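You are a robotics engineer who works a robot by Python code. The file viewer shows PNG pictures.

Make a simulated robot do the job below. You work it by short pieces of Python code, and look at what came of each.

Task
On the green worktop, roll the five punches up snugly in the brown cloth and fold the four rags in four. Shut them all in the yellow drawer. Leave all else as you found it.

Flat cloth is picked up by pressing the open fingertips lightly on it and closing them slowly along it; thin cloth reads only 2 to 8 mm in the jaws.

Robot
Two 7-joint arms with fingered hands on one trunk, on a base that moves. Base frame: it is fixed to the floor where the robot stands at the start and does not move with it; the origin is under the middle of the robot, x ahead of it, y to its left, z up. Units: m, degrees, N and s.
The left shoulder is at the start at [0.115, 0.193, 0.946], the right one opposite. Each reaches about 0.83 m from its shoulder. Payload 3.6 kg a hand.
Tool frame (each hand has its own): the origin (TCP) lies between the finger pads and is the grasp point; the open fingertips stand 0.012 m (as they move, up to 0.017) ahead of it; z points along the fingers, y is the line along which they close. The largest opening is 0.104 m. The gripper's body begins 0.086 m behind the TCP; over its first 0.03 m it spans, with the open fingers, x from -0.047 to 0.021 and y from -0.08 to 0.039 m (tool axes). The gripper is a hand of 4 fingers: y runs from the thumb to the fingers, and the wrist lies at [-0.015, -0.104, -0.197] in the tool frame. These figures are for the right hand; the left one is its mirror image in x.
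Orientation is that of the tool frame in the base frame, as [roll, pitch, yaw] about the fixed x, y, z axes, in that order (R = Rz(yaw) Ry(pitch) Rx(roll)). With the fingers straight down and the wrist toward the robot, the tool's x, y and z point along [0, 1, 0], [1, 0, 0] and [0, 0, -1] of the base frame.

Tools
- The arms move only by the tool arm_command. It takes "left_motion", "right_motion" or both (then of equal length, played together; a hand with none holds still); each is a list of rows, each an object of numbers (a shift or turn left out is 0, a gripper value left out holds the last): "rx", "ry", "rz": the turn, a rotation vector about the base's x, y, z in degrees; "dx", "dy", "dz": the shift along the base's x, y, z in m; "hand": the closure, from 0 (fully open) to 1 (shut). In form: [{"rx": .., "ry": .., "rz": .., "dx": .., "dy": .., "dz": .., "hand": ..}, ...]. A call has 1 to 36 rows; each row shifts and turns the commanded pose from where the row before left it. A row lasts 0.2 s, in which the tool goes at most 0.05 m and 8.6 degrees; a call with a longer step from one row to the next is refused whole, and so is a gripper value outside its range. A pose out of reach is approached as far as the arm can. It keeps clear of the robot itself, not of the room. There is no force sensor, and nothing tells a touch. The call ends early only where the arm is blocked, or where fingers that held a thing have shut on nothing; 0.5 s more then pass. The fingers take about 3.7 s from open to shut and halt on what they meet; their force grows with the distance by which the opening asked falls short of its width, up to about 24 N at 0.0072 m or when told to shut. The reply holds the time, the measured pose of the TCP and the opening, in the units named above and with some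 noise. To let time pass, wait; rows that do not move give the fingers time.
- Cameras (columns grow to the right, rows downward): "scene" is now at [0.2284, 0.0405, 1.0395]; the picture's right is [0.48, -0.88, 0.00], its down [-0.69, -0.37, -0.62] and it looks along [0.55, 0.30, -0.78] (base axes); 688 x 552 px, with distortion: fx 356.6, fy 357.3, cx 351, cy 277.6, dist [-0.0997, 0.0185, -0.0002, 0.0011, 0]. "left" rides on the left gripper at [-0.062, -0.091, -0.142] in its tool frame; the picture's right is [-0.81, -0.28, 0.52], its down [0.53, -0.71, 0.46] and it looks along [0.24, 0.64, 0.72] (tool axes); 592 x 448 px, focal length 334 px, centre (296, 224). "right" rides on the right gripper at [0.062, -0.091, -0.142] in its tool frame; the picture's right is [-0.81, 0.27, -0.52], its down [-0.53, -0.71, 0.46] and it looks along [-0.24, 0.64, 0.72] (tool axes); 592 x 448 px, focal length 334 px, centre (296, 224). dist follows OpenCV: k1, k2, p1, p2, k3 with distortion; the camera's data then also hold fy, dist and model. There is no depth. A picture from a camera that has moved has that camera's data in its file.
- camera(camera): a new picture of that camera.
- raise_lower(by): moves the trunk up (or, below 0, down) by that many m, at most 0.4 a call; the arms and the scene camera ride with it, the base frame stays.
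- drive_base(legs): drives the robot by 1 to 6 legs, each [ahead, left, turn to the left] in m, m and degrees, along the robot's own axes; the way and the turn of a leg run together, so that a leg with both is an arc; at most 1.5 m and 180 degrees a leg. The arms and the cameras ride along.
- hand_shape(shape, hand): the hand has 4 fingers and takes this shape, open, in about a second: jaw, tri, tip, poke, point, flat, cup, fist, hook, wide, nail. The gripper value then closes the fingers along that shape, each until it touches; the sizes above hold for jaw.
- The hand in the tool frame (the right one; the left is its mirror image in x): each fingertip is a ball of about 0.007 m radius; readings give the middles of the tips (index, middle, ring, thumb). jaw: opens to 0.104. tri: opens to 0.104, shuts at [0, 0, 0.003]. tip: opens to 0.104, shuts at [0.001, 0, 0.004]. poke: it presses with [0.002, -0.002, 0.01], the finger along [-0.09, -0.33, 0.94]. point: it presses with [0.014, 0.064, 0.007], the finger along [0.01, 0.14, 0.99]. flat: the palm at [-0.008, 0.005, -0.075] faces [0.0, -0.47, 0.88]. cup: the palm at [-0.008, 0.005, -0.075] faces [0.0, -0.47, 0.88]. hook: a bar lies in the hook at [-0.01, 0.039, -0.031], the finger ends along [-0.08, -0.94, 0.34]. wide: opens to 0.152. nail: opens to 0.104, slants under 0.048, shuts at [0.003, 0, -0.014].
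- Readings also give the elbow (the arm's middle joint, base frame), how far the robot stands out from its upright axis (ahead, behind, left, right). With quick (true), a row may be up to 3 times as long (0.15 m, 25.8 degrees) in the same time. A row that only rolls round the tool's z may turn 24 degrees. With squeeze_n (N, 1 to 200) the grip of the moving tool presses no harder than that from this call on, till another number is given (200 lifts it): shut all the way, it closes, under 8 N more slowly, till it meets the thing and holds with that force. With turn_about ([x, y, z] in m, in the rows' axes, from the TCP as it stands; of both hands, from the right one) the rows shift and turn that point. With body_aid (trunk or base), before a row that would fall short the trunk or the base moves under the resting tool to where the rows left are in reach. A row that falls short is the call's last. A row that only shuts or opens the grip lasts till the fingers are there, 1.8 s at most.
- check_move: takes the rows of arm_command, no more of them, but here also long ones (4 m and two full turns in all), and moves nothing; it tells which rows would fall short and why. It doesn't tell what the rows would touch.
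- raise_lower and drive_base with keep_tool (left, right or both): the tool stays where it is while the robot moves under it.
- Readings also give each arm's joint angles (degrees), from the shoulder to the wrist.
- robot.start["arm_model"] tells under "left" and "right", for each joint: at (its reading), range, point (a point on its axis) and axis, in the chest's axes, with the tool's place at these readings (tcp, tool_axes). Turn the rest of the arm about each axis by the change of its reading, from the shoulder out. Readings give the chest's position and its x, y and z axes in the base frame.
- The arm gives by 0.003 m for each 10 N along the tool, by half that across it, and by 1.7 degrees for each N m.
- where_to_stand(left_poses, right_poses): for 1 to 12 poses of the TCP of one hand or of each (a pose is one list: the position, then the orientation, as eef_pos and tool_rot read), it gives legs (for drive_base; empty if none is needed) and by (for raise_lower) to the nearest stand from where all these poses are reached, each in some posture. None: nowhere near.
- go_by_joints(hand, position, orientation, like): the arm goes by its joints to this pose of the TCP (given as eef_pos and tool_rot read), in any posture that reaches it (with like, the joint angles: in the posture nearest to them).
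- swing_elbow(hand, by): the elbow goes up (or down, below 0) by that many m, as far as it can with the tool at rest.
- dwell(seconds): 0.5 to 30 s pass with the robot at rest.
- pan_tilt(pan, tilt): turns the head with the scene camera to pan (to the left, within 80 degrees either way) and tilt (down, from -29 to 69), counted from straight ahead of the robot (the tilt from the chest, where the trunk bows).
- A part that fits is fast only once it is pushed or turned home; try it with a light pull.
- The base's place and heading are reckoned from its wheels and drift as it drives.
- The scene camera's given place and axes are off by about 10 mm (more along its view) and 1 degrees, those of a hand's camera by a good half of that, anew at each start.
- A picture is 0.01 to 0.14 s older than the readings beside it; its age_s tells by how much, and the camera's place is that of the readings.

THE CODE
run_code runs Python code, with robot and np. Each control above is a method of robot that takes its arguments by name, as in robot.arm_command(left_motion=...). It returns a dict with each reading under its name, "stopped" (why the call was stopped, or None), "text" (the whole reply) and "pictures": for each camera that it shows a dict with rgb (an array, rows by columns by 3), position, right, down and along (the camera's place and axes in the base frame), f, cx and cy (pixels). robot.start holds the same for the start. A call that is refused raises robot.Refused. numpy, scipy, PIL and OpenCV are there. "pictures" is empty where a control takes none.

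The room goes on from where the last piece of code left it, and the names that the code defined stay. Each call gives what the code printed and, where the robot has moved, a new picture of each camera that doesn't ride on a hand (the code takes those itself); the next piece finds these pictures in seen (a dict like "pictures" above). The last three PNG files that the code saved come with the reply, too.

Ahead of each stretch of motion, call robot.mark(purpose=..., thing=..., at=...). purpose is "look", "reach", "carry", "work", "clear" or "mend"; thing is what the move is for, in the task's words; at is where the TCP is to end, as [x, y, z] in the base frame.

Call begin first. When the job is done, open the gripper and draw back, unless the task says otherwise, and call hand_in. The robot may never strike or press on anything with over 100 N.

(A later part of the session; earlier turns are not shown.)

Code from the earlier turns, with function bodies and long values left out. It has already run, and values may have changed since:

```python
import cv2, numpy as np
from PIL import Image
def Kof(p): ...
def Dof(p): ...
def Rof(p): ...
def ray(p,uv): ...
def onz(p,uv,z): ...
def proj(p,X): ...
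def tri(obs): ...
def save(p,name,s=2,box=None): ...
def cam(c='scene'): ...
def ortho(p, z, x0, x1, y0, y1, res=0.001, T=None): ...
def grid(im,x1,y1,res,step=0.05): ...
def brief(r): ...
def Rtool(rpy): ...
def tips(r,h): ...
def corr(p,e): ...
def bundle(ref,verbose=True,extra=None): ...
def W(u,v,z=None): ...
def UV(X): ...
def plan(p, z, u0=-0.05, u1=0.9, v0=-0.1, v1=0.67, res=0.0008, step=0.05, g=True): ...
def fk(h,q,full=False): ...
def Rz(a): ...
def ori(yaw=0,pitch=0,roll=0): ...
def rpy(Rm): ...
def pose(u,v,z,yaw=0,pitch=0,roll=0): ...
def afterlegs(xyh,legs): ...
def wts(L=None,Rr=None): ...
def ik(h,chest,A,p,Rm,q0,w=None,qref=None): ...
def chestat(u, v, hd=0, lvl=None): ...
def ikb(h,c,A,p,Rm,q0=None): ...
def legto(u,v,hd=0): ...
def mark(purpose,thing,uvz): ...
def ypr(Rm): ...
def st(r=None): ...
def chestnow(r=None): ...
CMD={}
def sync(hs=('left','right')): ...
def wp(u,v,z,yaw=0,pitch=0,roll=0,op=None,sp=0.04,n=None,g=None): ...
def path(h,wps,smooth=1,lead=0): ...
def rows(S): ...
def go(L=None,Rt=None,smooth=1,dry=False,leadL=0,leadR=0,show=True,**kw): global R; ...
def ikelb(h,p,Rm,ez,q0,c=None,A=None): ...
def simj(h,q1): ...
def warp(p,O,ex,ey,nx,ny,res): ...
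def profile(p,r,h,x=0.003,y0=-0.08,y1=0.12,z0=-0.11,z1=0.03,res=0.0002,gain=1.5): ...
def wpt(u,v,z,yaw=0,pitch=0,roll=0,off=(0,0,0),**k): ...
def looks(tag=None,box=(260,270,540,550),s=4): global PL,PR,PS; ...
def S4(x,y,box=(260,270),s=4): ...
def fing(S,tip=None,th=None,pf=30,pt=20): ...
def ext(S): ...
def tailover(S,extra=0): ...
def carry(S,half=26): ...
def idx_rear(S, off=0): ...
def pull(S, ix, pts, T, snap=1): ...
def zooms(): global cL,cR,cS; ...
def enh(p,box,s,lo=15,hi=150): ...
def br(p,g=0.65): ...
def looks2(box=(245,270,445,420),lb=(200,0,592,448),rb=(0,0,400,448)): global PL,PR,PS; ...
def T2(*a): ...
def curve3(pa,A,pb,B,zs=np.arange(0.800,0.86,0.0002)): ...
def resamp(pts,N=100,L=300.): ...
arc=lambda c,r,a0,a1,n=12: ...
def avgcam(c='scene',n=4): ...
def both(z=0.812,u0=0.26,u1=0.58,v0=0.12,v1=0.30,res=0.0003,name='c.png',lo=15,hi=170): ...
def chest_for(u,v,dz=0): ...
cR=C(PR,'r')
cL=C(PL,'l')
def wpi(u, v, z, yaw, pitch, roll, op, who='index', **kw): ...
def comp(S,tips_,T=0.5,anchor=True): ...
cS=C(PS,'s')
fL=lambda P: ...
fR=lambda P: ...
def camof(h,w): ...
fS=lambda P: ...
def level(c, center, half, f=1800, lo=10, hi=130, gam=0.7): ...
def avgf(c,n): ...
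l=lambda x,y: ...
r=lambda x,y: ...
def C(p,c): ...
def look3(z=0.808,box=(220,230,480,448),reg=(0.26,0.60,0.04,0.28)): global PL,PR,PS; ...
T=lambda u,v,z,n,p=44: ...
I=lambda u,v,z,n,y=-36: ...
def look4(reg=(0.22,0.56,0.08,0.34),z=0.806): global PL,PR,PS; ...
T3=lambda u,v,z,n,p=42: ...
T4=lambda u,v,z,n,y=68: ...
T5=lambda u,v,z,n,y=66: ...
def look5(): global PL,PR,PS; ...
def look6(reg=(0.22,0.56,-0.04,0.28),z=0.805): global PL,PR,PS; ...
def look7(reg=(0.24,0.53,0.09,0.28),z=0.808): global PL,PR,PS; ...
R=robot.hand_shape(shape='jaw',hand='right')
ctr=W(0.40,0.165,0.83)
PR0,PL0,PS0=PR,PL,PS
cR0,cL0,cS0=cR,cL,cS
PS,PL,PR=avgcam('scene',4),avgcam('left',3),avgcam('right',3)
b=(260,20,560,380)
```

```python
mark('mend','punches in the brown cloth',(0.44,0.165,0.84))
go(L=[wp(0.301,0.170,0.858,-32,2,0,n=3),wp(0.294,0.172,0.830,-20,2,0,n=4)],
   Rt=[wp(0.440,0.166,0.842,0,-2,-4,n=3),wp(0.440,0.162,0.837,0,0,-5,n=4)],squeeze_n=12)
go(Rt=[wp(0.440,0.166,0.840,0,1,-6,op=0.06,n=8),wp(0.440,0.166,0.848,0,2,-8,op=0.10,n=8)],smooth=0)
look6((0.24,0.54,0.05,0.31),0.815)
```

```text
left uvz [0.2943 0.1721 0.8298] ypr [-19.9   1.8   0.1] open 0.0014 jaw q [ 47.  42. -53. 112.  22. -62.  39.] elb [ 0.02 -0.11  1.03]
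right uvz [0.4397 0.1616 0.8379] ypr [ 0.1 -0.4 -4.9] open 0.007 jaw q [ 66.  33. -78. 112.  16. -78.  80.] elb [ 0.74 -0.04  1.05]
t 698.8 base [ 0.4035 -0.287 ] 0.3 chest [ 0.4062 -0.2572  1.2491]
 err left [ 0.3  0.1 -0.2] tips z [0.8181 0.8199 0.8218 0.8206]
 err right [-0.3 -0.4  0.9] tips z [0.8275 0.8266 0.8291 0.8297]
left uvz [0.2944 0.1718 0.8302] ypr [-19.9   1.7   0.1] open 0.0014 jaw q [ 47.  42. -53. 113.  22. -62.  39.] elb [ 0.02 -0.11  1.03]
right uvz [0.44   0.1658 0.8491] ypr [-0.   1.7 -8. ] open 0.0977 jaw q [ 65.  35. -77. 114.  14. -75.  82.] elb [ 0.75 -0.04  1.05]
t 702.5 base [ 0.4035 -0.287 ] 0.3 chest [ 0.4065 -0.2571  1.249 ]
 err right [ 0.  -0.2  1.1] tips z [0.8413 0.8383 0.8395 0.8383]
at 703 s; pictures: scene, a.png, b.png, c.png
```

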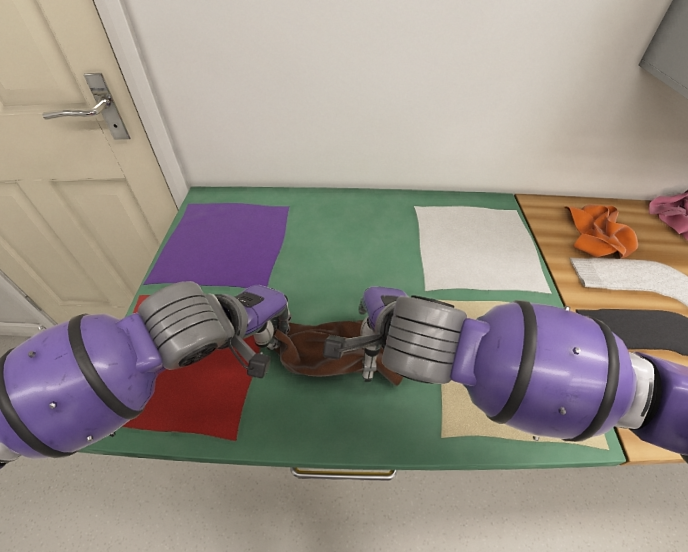

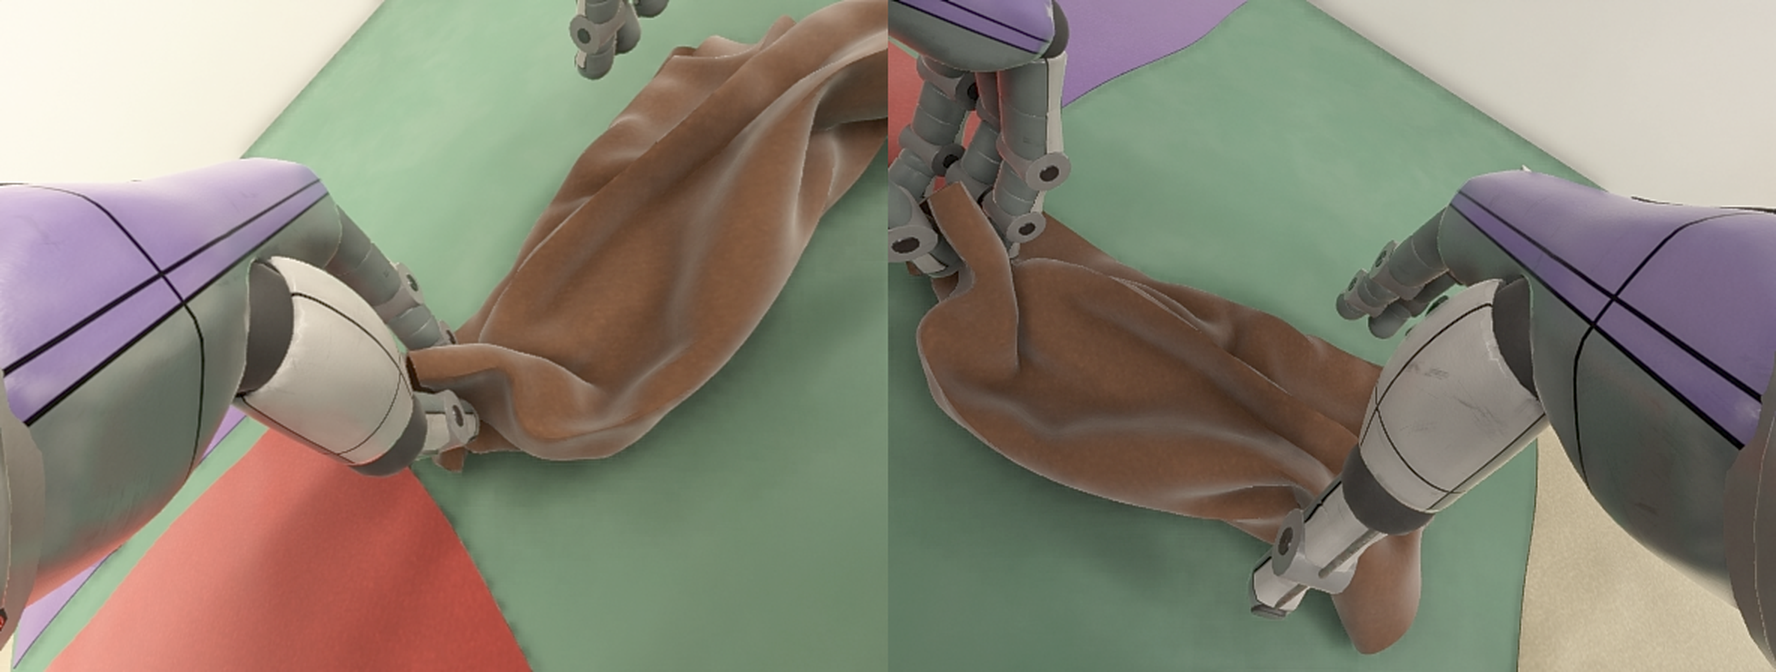

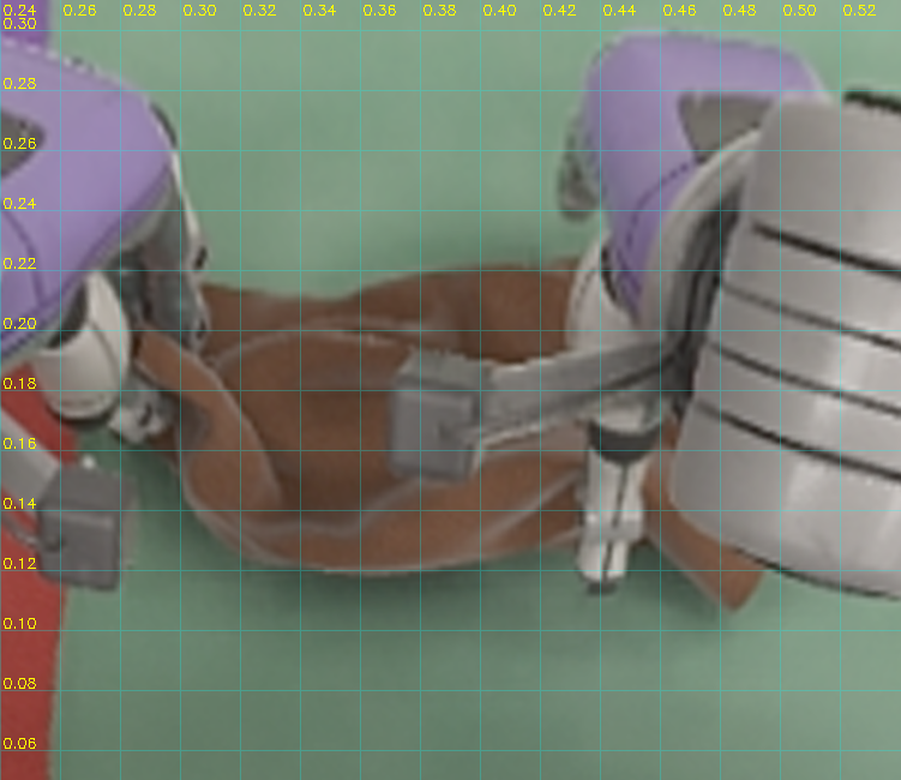

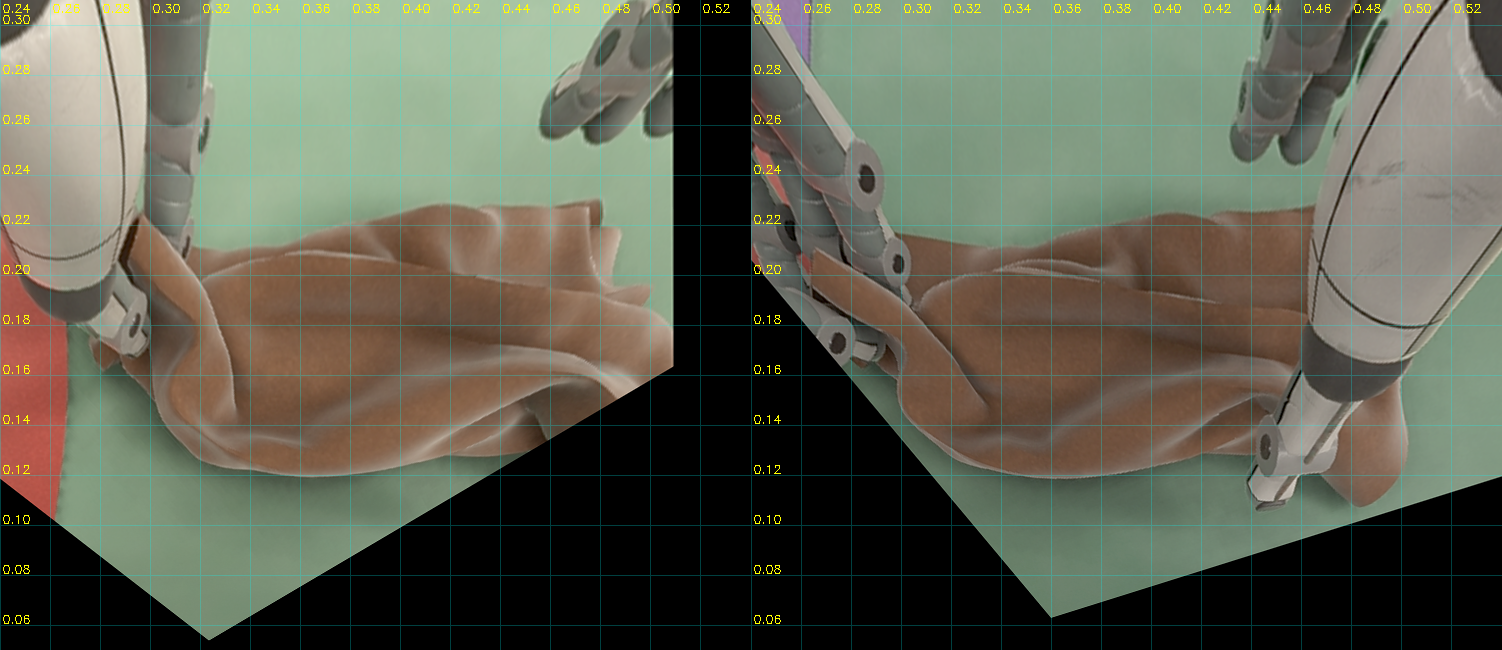

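```python
mark('reach','punches in the brown cloth',(0.428,0.175,0.8135))
go(Rt=[wp(0.430,0.175,0.838,0,2,-8,op=0.103,n=2),wp(0.428,0.175,0.8137,0,2,-8,op=0.103,n=4),wp(0.428,0.175,0.8137,0,2,-8,n=1)])
go(Rt=[wp(0.428,0.173,0.8137,0,2,-8,op=0.055,n=11),wp(0.428,0.173,0.8137,0,2,-8,n=1)],smooth=0,squeeze_n=5)
print(np.round([UV(t) for t in tips(R,'right')],4))
look6((0.24,0.54,0.05,0.31),0.815)
```

```text
left uvz [0.2943 0.1719 0.8302] ypr [-19.9   1.7   0.1] open 0.0014 jaw q [ 47.  42. -53. 113.  22. -62.  39.] elb [ 0.02 -0.11  1.03]
right uvz [0.4274 0.175  0.8144] ypr [-0.   1.7 -7.9] open 0.0977 jaw q [ 64.  31. -79. 107.  11. -70.  83.] elb [ 0.74 -0.04  1.04]
t 704.2 base [ 0.4035 -0.287 ] 0.3 chest [ 0.4064 -0.257   1.2491]
 err right [-0.6 -0.   0.7] tips z [0.8071 0.8034 0.8055 0.805 ]
left uvz [0.2943 0.1719 0.8302] ypr [-19.9   1.7   0.1] open 0.0014 jaw q [ 47.  42. -53. 113.  22. -62.  39.] elb [ 0.02 -0.11  1.03]
right uvz [0.4278 0.1723 0.8147] ypr [-0.   1.7 -8. ] open 0.0928 jaw q [ 63.  32. -79. 107.  11. -71.  83.] elb [ 0.74 -0.04  1.04]
t 707.1 base [ 0.4035 -0.287 ] 0.3 chest [ 0.4064 -0.257   1.2491]
 err right [-0.2 -0.7  1. ] tips z [0.8041 0.8037 0.8055 0.8014]
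[[0.4209 0.2189 0.8111]
 [0.4385 0.2258 0.8107]
 [0.4562 0.2214 0.8125]
 [0.4267 0.1275 0.8084]]
at 707 s; pictures: scene, a.png, b.png, c.png
```

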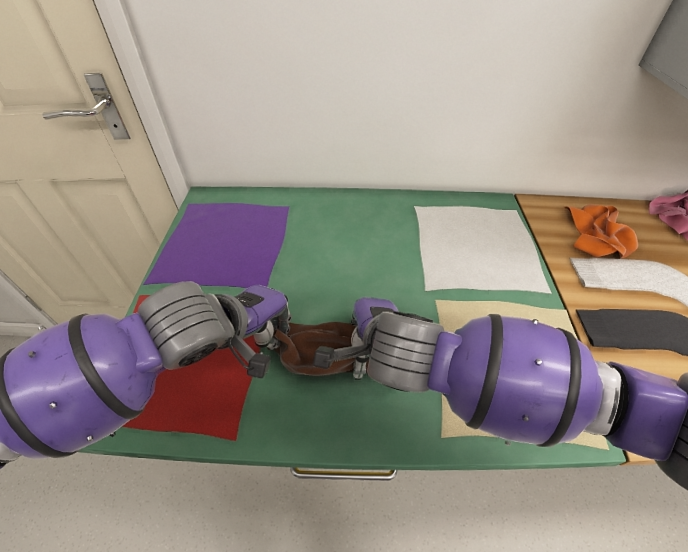

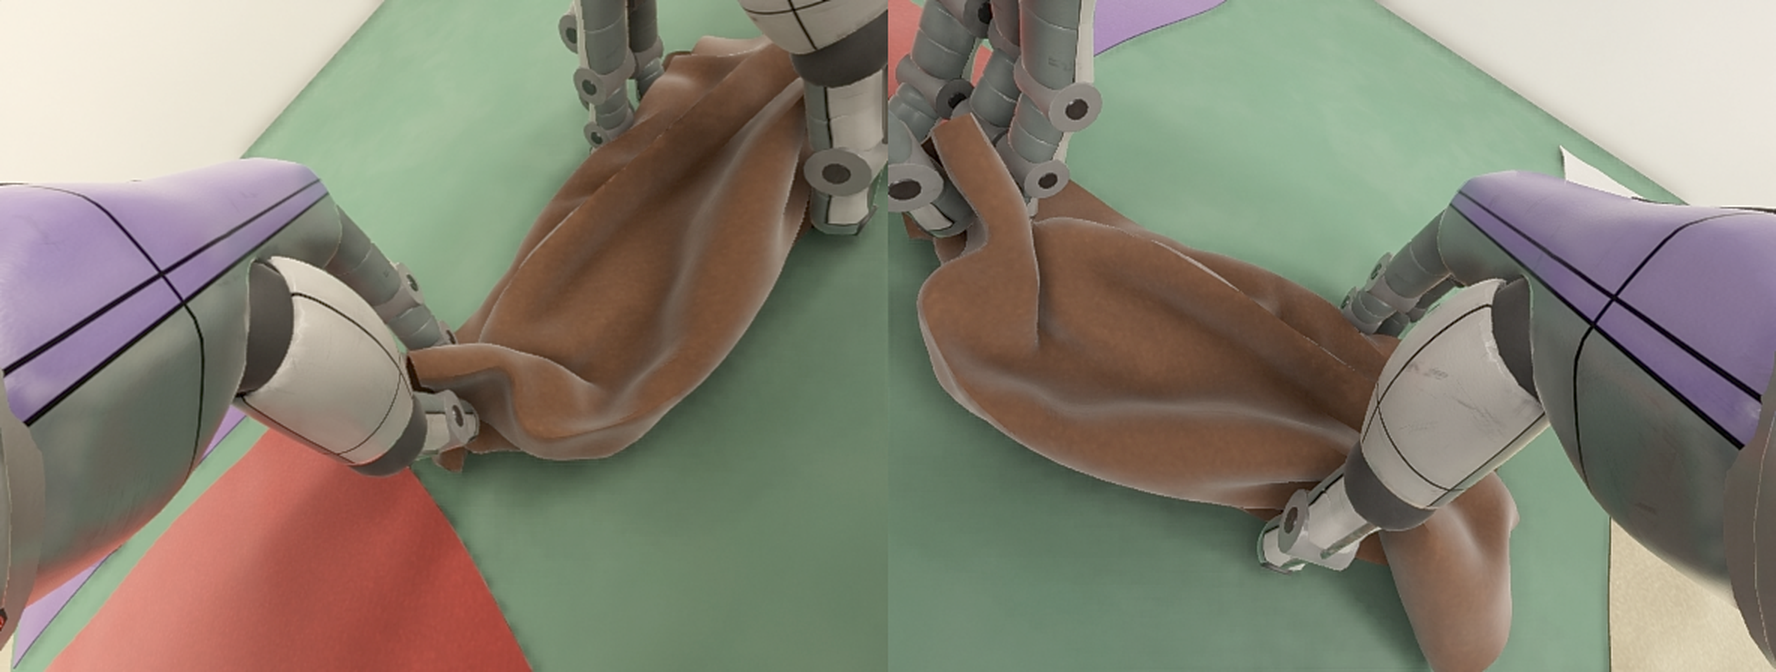

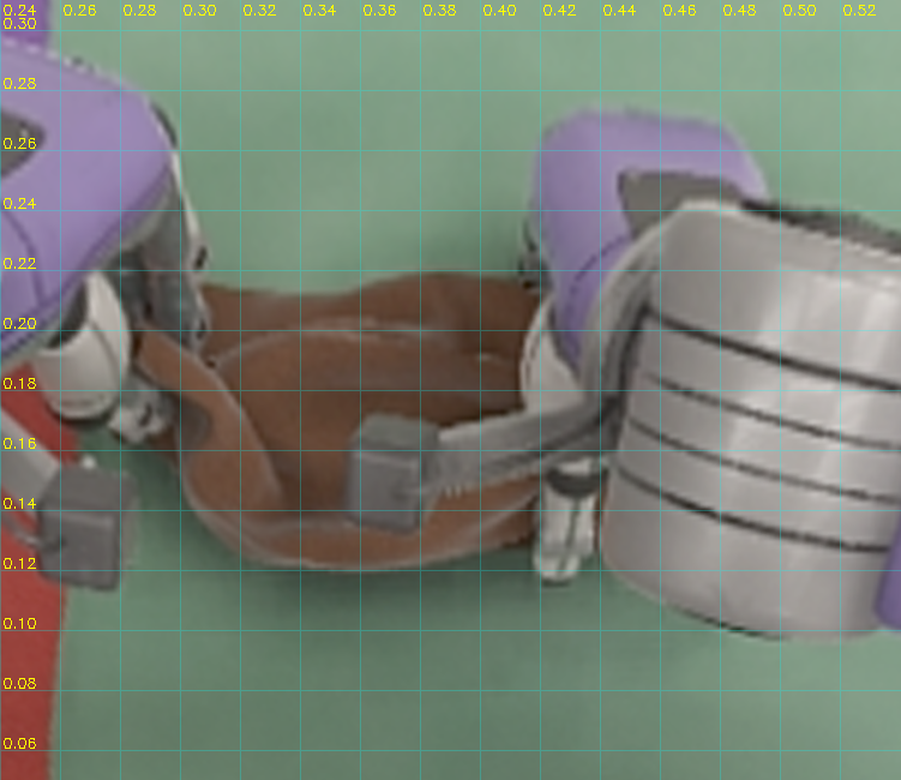

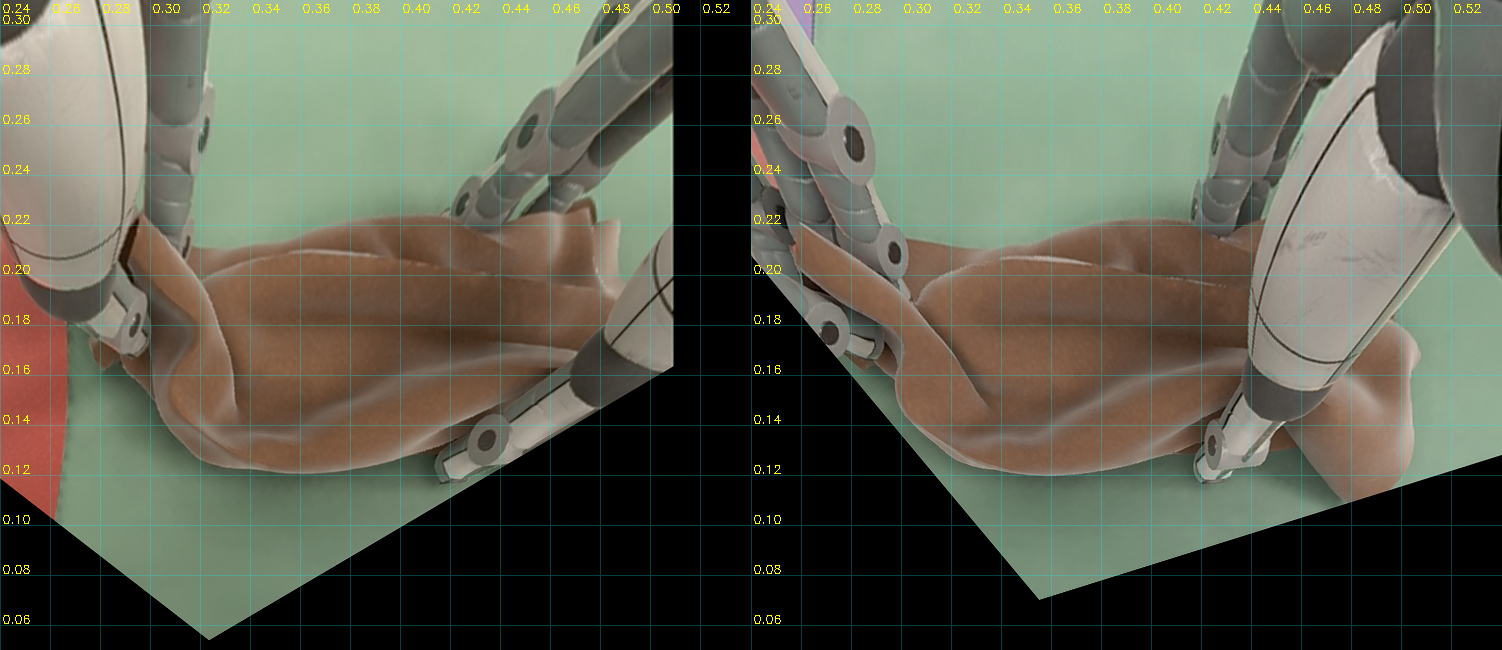

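```python
mark('carry','punches in the brown cloth',(0.448,0.323,0.815))
go(Rt=[wp(0.428,0.173,0.8152,0,1,-8,g=1,n=2)],smooth=0,squeeze_n=7)
print(np.round([UV(t) for t in tips(R,'right')],4))
go(L=[wp(0.296,0.182,0.828,-20,2,0,n=2),wp(0.314,0.316,0.828,-20,2,0,n=10),wp(0.315,0.326,0.828,-20,2,0,n=2)],
   Rt=[wp(0.430,0.180,0.8152,0,1,-8,n=2),wp(0.447,0.314,0.8152,0,1,-8,n=10),wp(0.448,0.323,0.8152,0,1,-8,n=2)],squeeze_n=7)
print(np.round([UV(t) for t in tips(R,'right')],4))
look6((0.25,0.55,0.2,0.46),0.815)
```

```text
left uvz [0.2943 0.1719 0.8302] ypr [-19.9   1.7   0.1] open 0.0014 jaw q [ 47.  42. -53. 113.  22. -62.  39.] elb [ 0.02 -0.11  1.03]
right uvz [0.4279 0.1729 0.8159] ypr [-0.   0.9 -7.9] open 0.0893 jaw q [ 64.  32. -79. 107.  12. -71.  82.] elb [ 0.74 -0.04  1.04]
t 708.0 base [ 0.4035 -0.287 ] 0.3 chest [ 0.4064 -0.257   1.2491]
 err right [-0.1 -0.1  0.7] tips z [0.8041 0.8046 0.8055 0.8039]
[[0.4209 0.2142 0.8111]
 [0.4387 0.2239 0.8116]
 [0.4557 0.2205 0.8125]
 [0.426  0.1321 0.8109]]
left uvz [0.3151 0.3264 0.8282] ypr [-19.9   1.7   0.1] open 0.0006 jaw q [ 66.  24. -55.  72.  35. -52.  21.] elb [ 0.11 -0.02  1.05]
right uvz [0.4483 0.3221 0.8162] ypr [-0.   0.8 -7.9] open 0.0774 jaw q [ 75.  21. -75.  72.  29. -52.  64.] elb [0.69 0.01 1.07]
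t 712.1 base [ 0.4035 -0.287 ] 0.3 chest [ 0.4064 -0.257   1.249 ]
 err left [0.1 0.4 0.2] tips z [0.8164 0.8183 0.8209 0.8191]
 err right [ 0.3 -0.9  1. ] tips z [0.8053 0.8049 0.8062 0.805 ]
[[0.4414 0.363  0.8123]
 [0.4587 0.3675 0.8119]
 [0.4762 0.3642 0.8132]
 [0.4469 0.2822 0.812 ]]
at 712 s; pictures: scene, a.png, b.png, c.png
```

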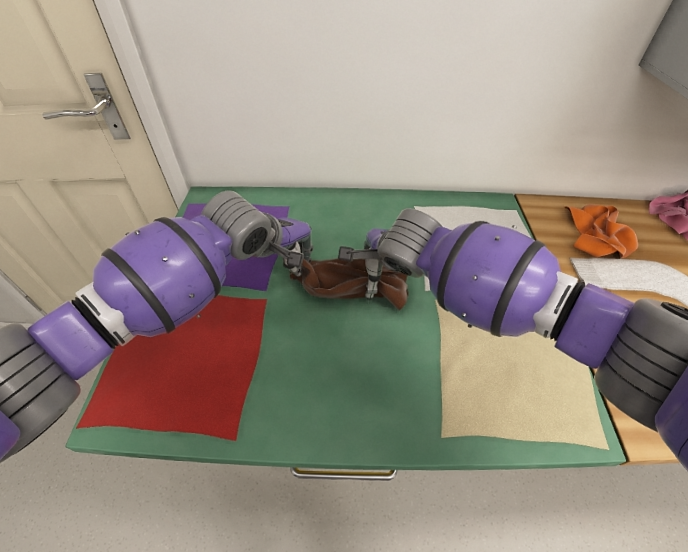

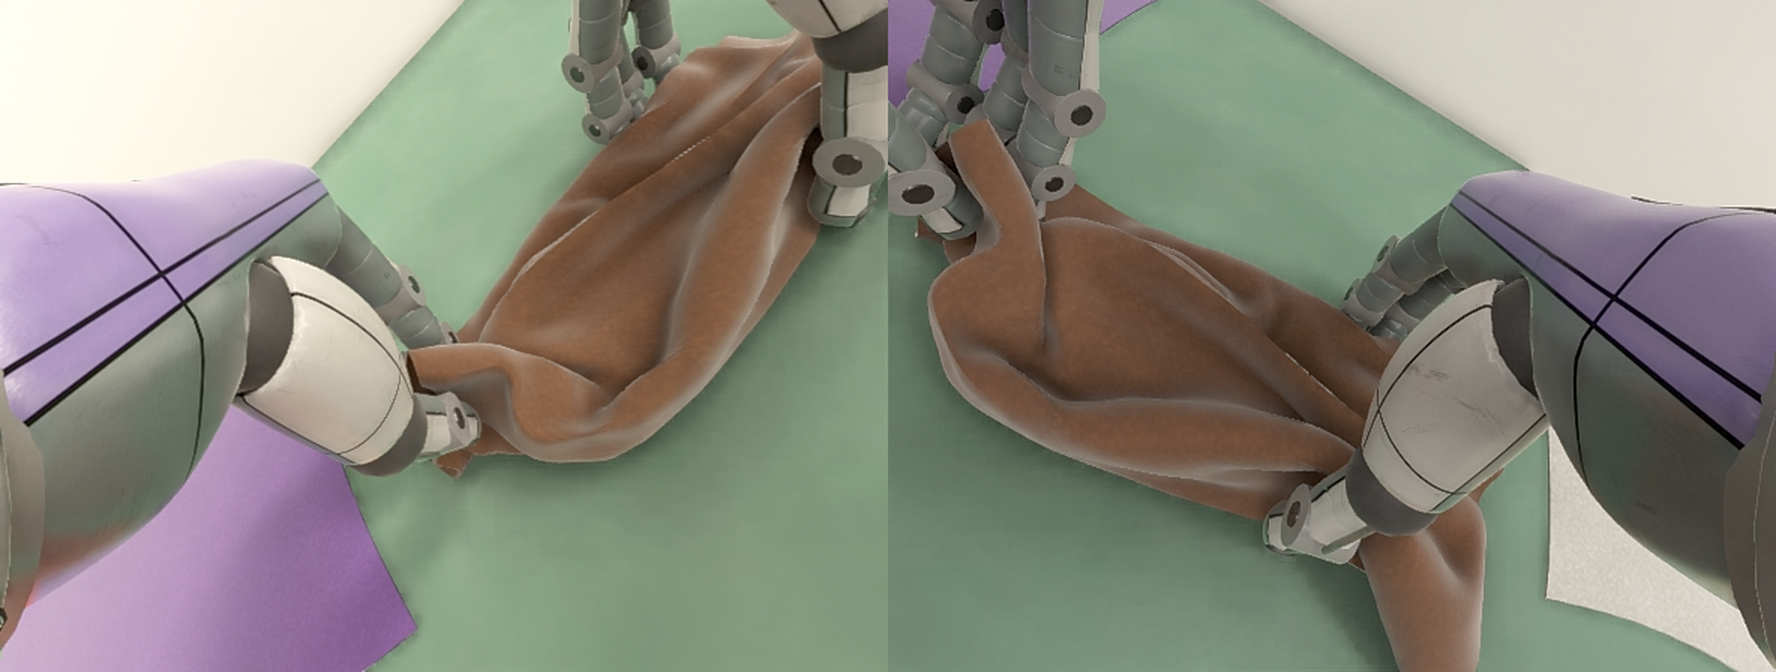

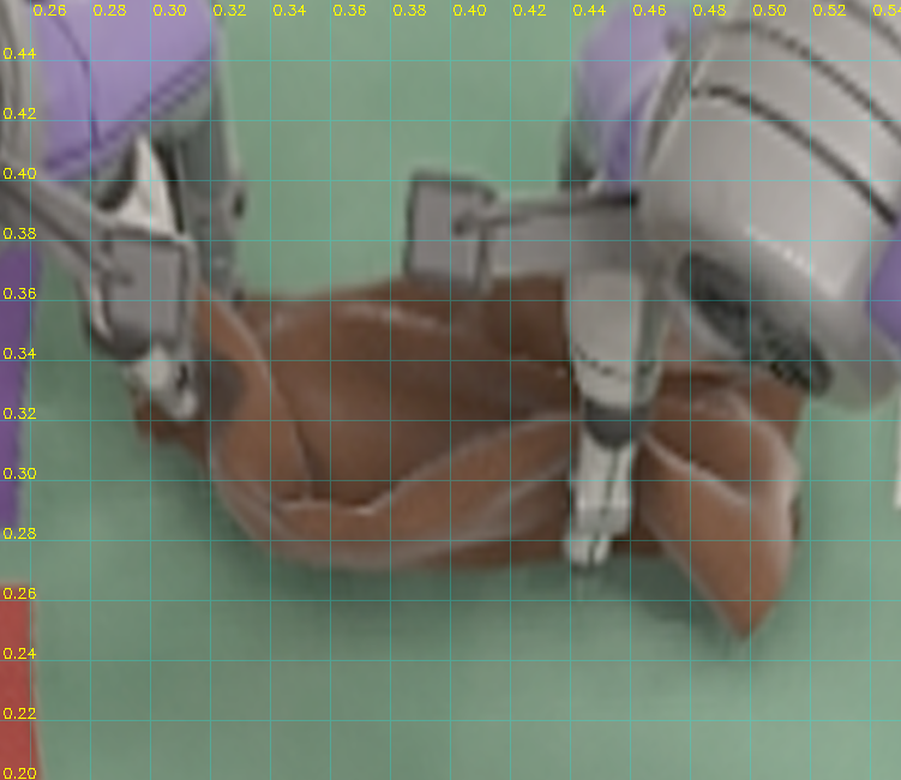

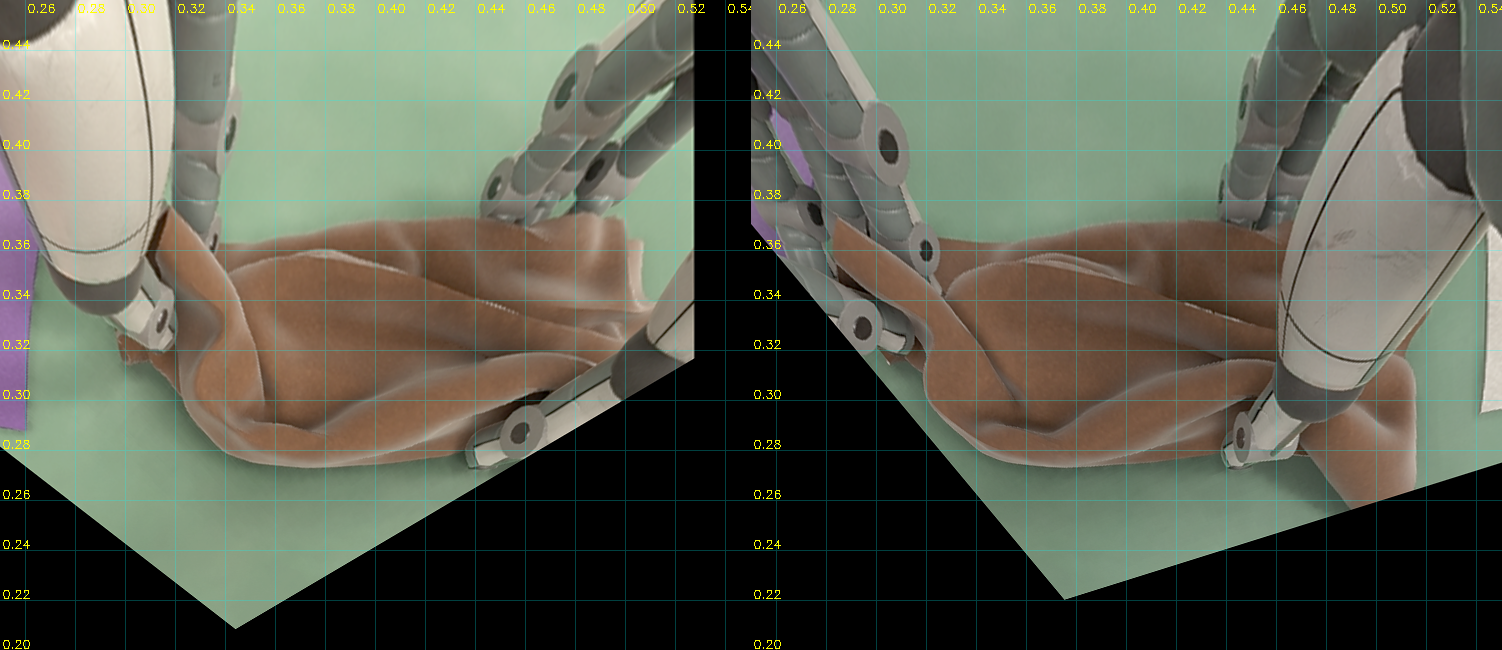

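```python
mark('clear','brown cloth',(0.53,0.30,0.89))
go(L=[wp(0.315,0.326,0.828,-20,2,0,op=0.035,n=6),wp(0.313,0.326,0.845,-22,2,0,op=0.045,n=2),wp(0.295,0.31,0.885,-45,8,0,op=0.045,n=4),wp(0.27,0.30,0.89,-62,15,0,op=0.045,n=3)],
   Rt=[wp(0.448,0.323,0.8165,0,1,-8,op=0.10,n=6),wp(0.448,0.323,0.845,0,1,-8,n=2),wp(0.50,0.31,0.885,30,8,-4,n=4),wp(0.55,0.30,0.885,54,15,0,op=0.08,n=3)],smooth=0,squeeze_n=7)
look6((0.25,0.55,0.2,0.46),0.815)
```

```text
left uvz [0.2702 0.3009 0.8897] ypr [-61.9  14.9   0.1] open 0.0435 jaw q [ 67.  36. -47.  70.  93. -54. -55.] elb [ 0.05 -0.03  1.07]
right uvz [0.5505 0.2989 0.8854] ypr [54.2 14.9  0.1] open 0.0824 jaw q [ 79.  46. -75.  77. 105. -33. -45.] elb [ 0.8  -0.03  1.12]
t 717.7 base [ 0.4035 -0.287 ] 0.3 chest [ 0.4063 -0.2569  1.249 ]
 err left [ 0.2  0.9 -0.3] tips z [0.8872 0.8873 0.8902 0.8714]
 err right [ 0.5 -1.1  0.4] tips z [0.8867 0.8865 0.8905 0.8635]
at 718 s; pictures: scene, a.png, b.png, c.png
```

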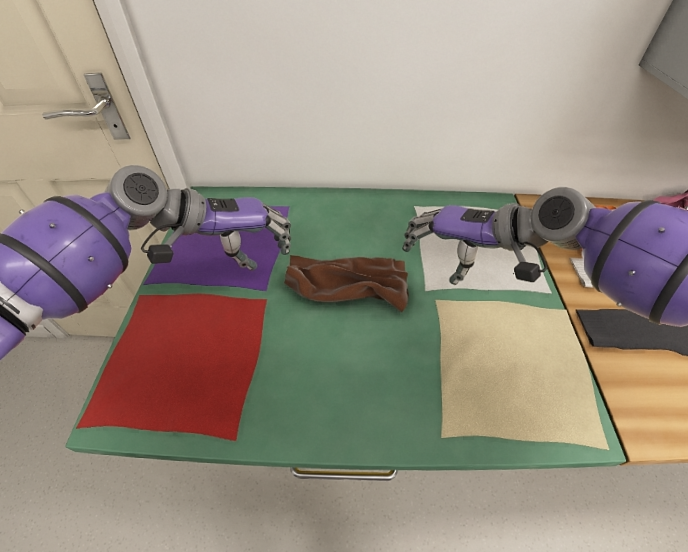

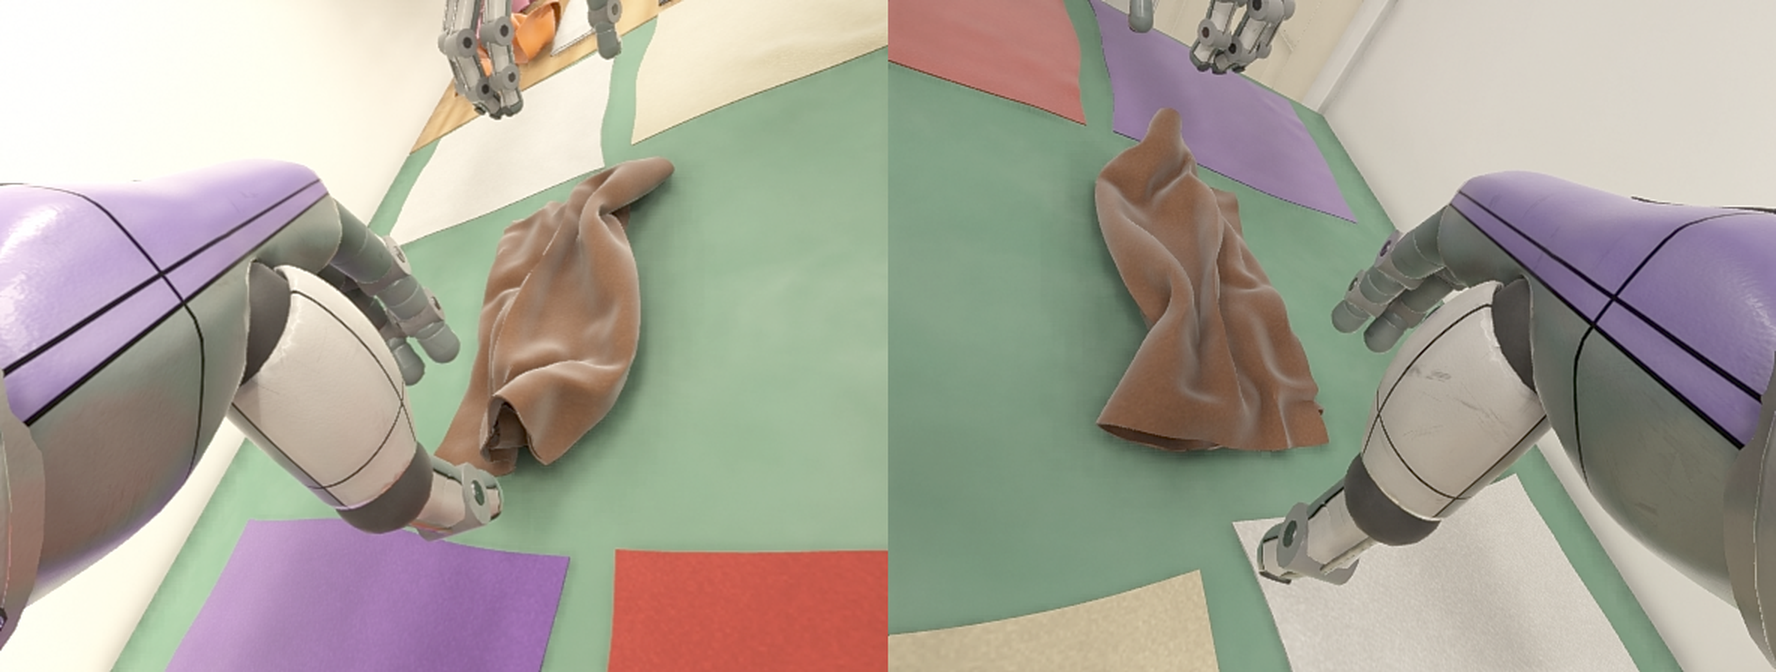

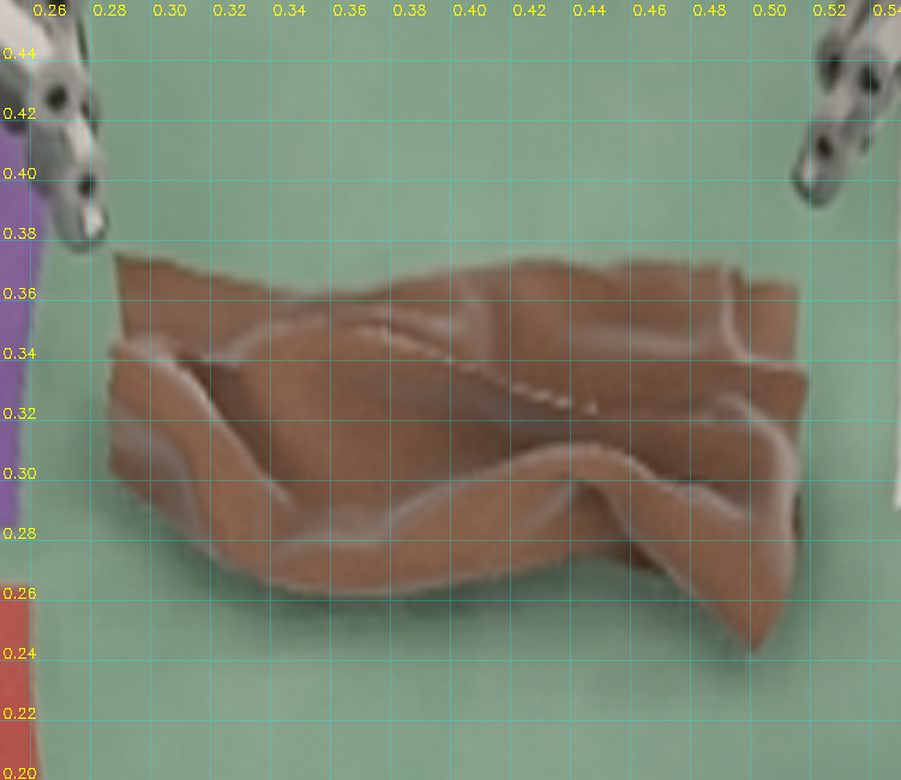

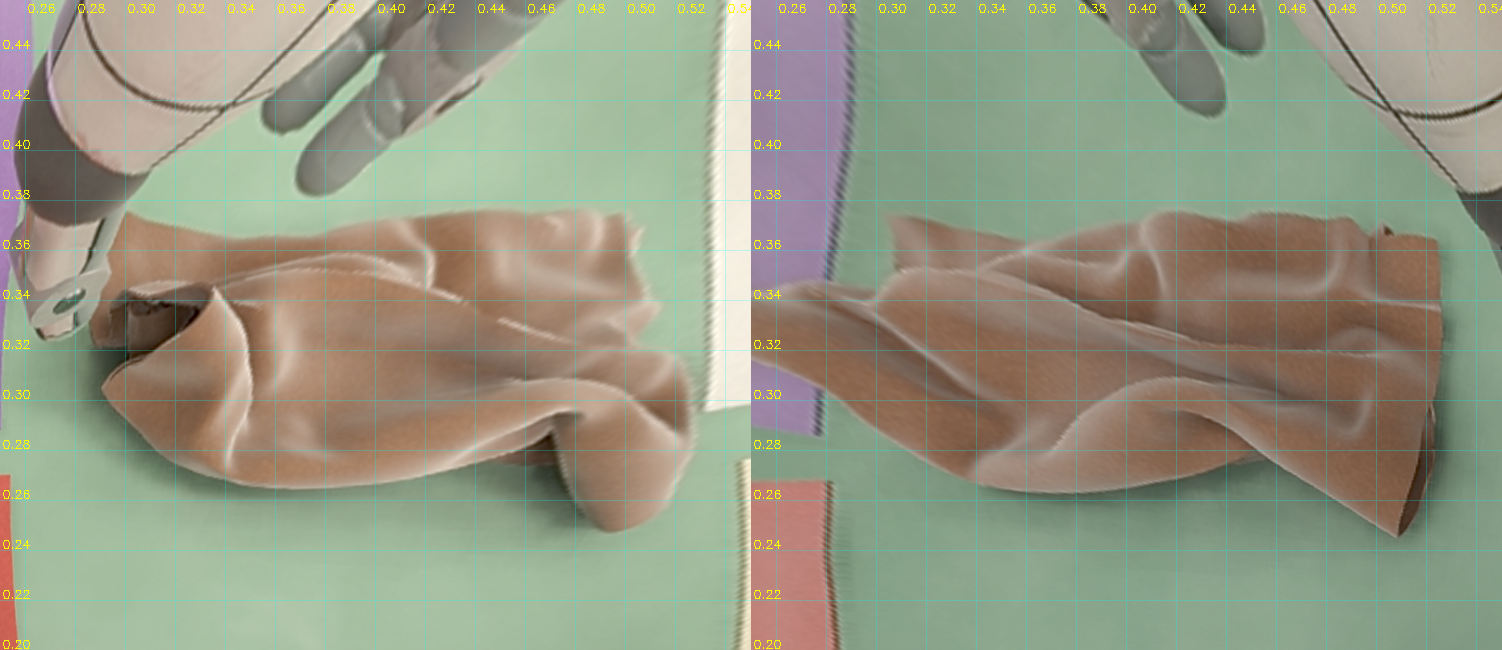

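```python
mark('reach','brown cloth',(0.51,0.25,0.83))
for h in ('left','right'):
    R=robot.hand_shape(shape='flat',hand=h);sync([h]);CMD[h][2]=0
st()
for h in ('left','right'): print(h,np.array(R[h+'_fingertips']))
PS,PL,PR=avgcam('scene',4),avgcam('left',3),avgcam('right',3);zooms()
save(np.hstack([br(PL)['rgb'],br(PR)['rgb']]),'a.png',1.5)
save(br(PS)['rgb'],'b.png',2.6,(100,130,600,340))
```

```text
left uvz [0.2703 0.3008 0.8895] ypr [-61.7  14.7   0.2] open 0.0 flat q [ 67.  36. -47.  70.  93. -54. -54.] elb [ 0.05 -0.03  1.07]
right uvz [0.5504 0.2989 0.8854] ypr [54.1 14.7 -0. ] open 0.096 flat q [ 79.  46. -75.  77. 105. -33. -45.] elb [ 0.8  -0.03  1.12]
t 719.9 base [ 0.4035 -0.287 ] 0.3 chest [ 0.4064 -0.257   1.249 ]
left [[-0.0121  0.0957 -0.0249]
 [ 0.0109  0.1053 -0.0189]
 [ 0.0327  0.0968 -0.0242]
 [-0.041   0.0574 -0.0469]]
right [[ 0.011   0.0925 -0.0201]
 [-0.0105  0.1013 -0.0141]
 [-0.0324  0.0945 -0.0216]
 [ 0.0499  0.0507 -0.0443]]
at 720 s; pictures: scene, a.png, b.png
```

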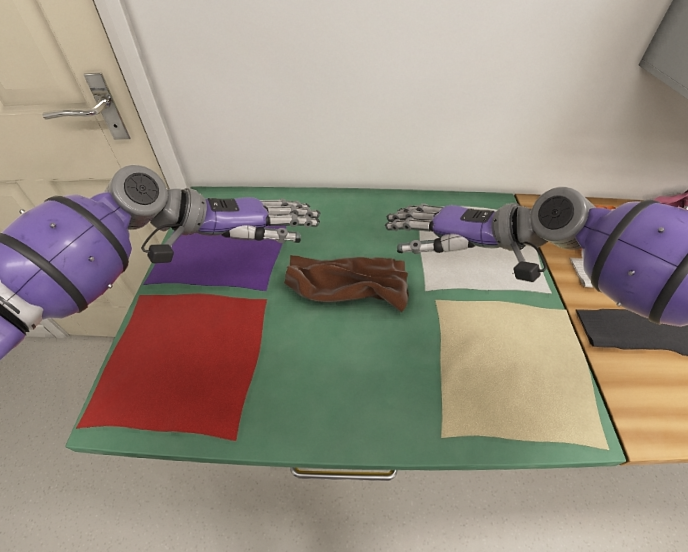

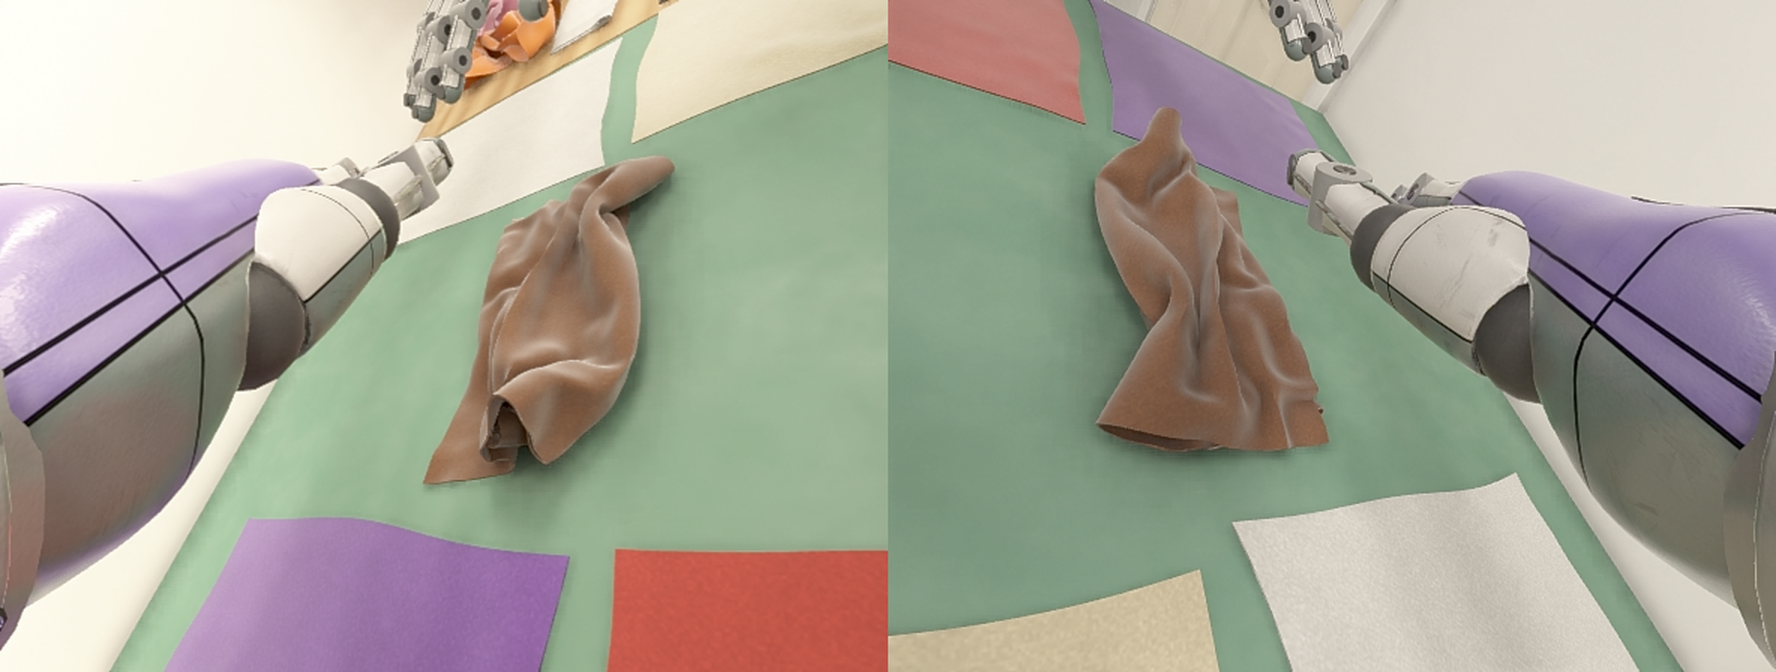

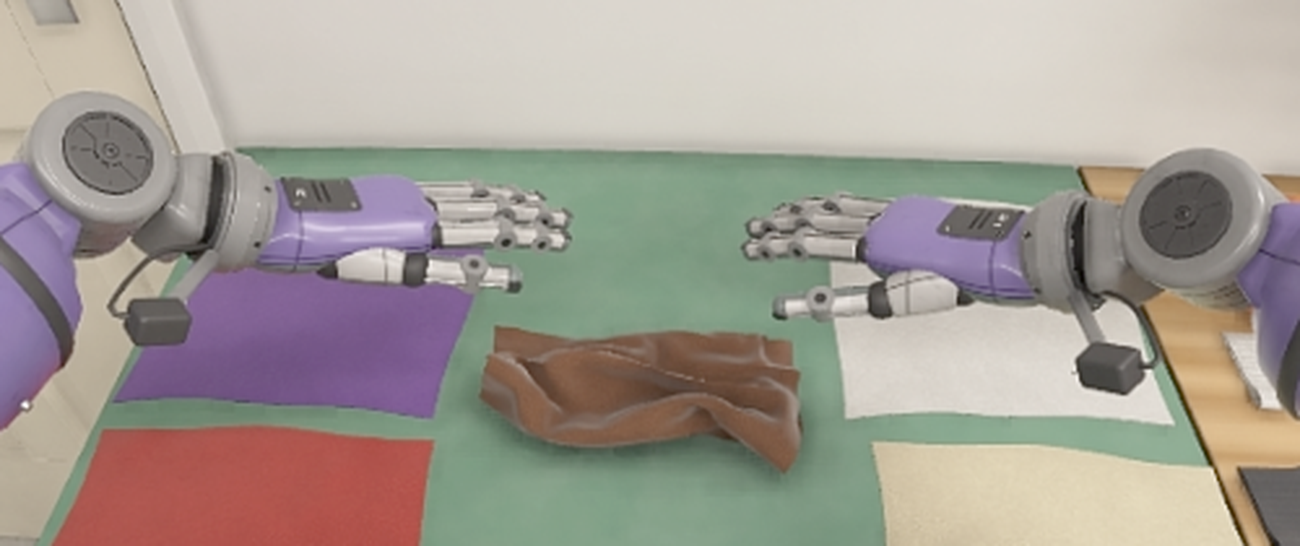

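```python
save(plan(br(cS),0.803,0.25,0.55,0.22,0.42,res=0.0004,step=0.02),'a.png',1.2)
Image.fromarray(np.hstack([plan(br(c,0.6),0.803,0.25,0.55,0.22,0.42,res=0.00035,step=0.02) for c in (cL,cR)])).save('b.png')
Image.fromarray(np.hstack([enh(PL,(265,230,425,335),5.5,20,190),enh(PR,(125,215,305,320),5.5,20,190)])).save('c.png')
```

```text
at 720 s; pictures: a.png, b.png, c.png
```

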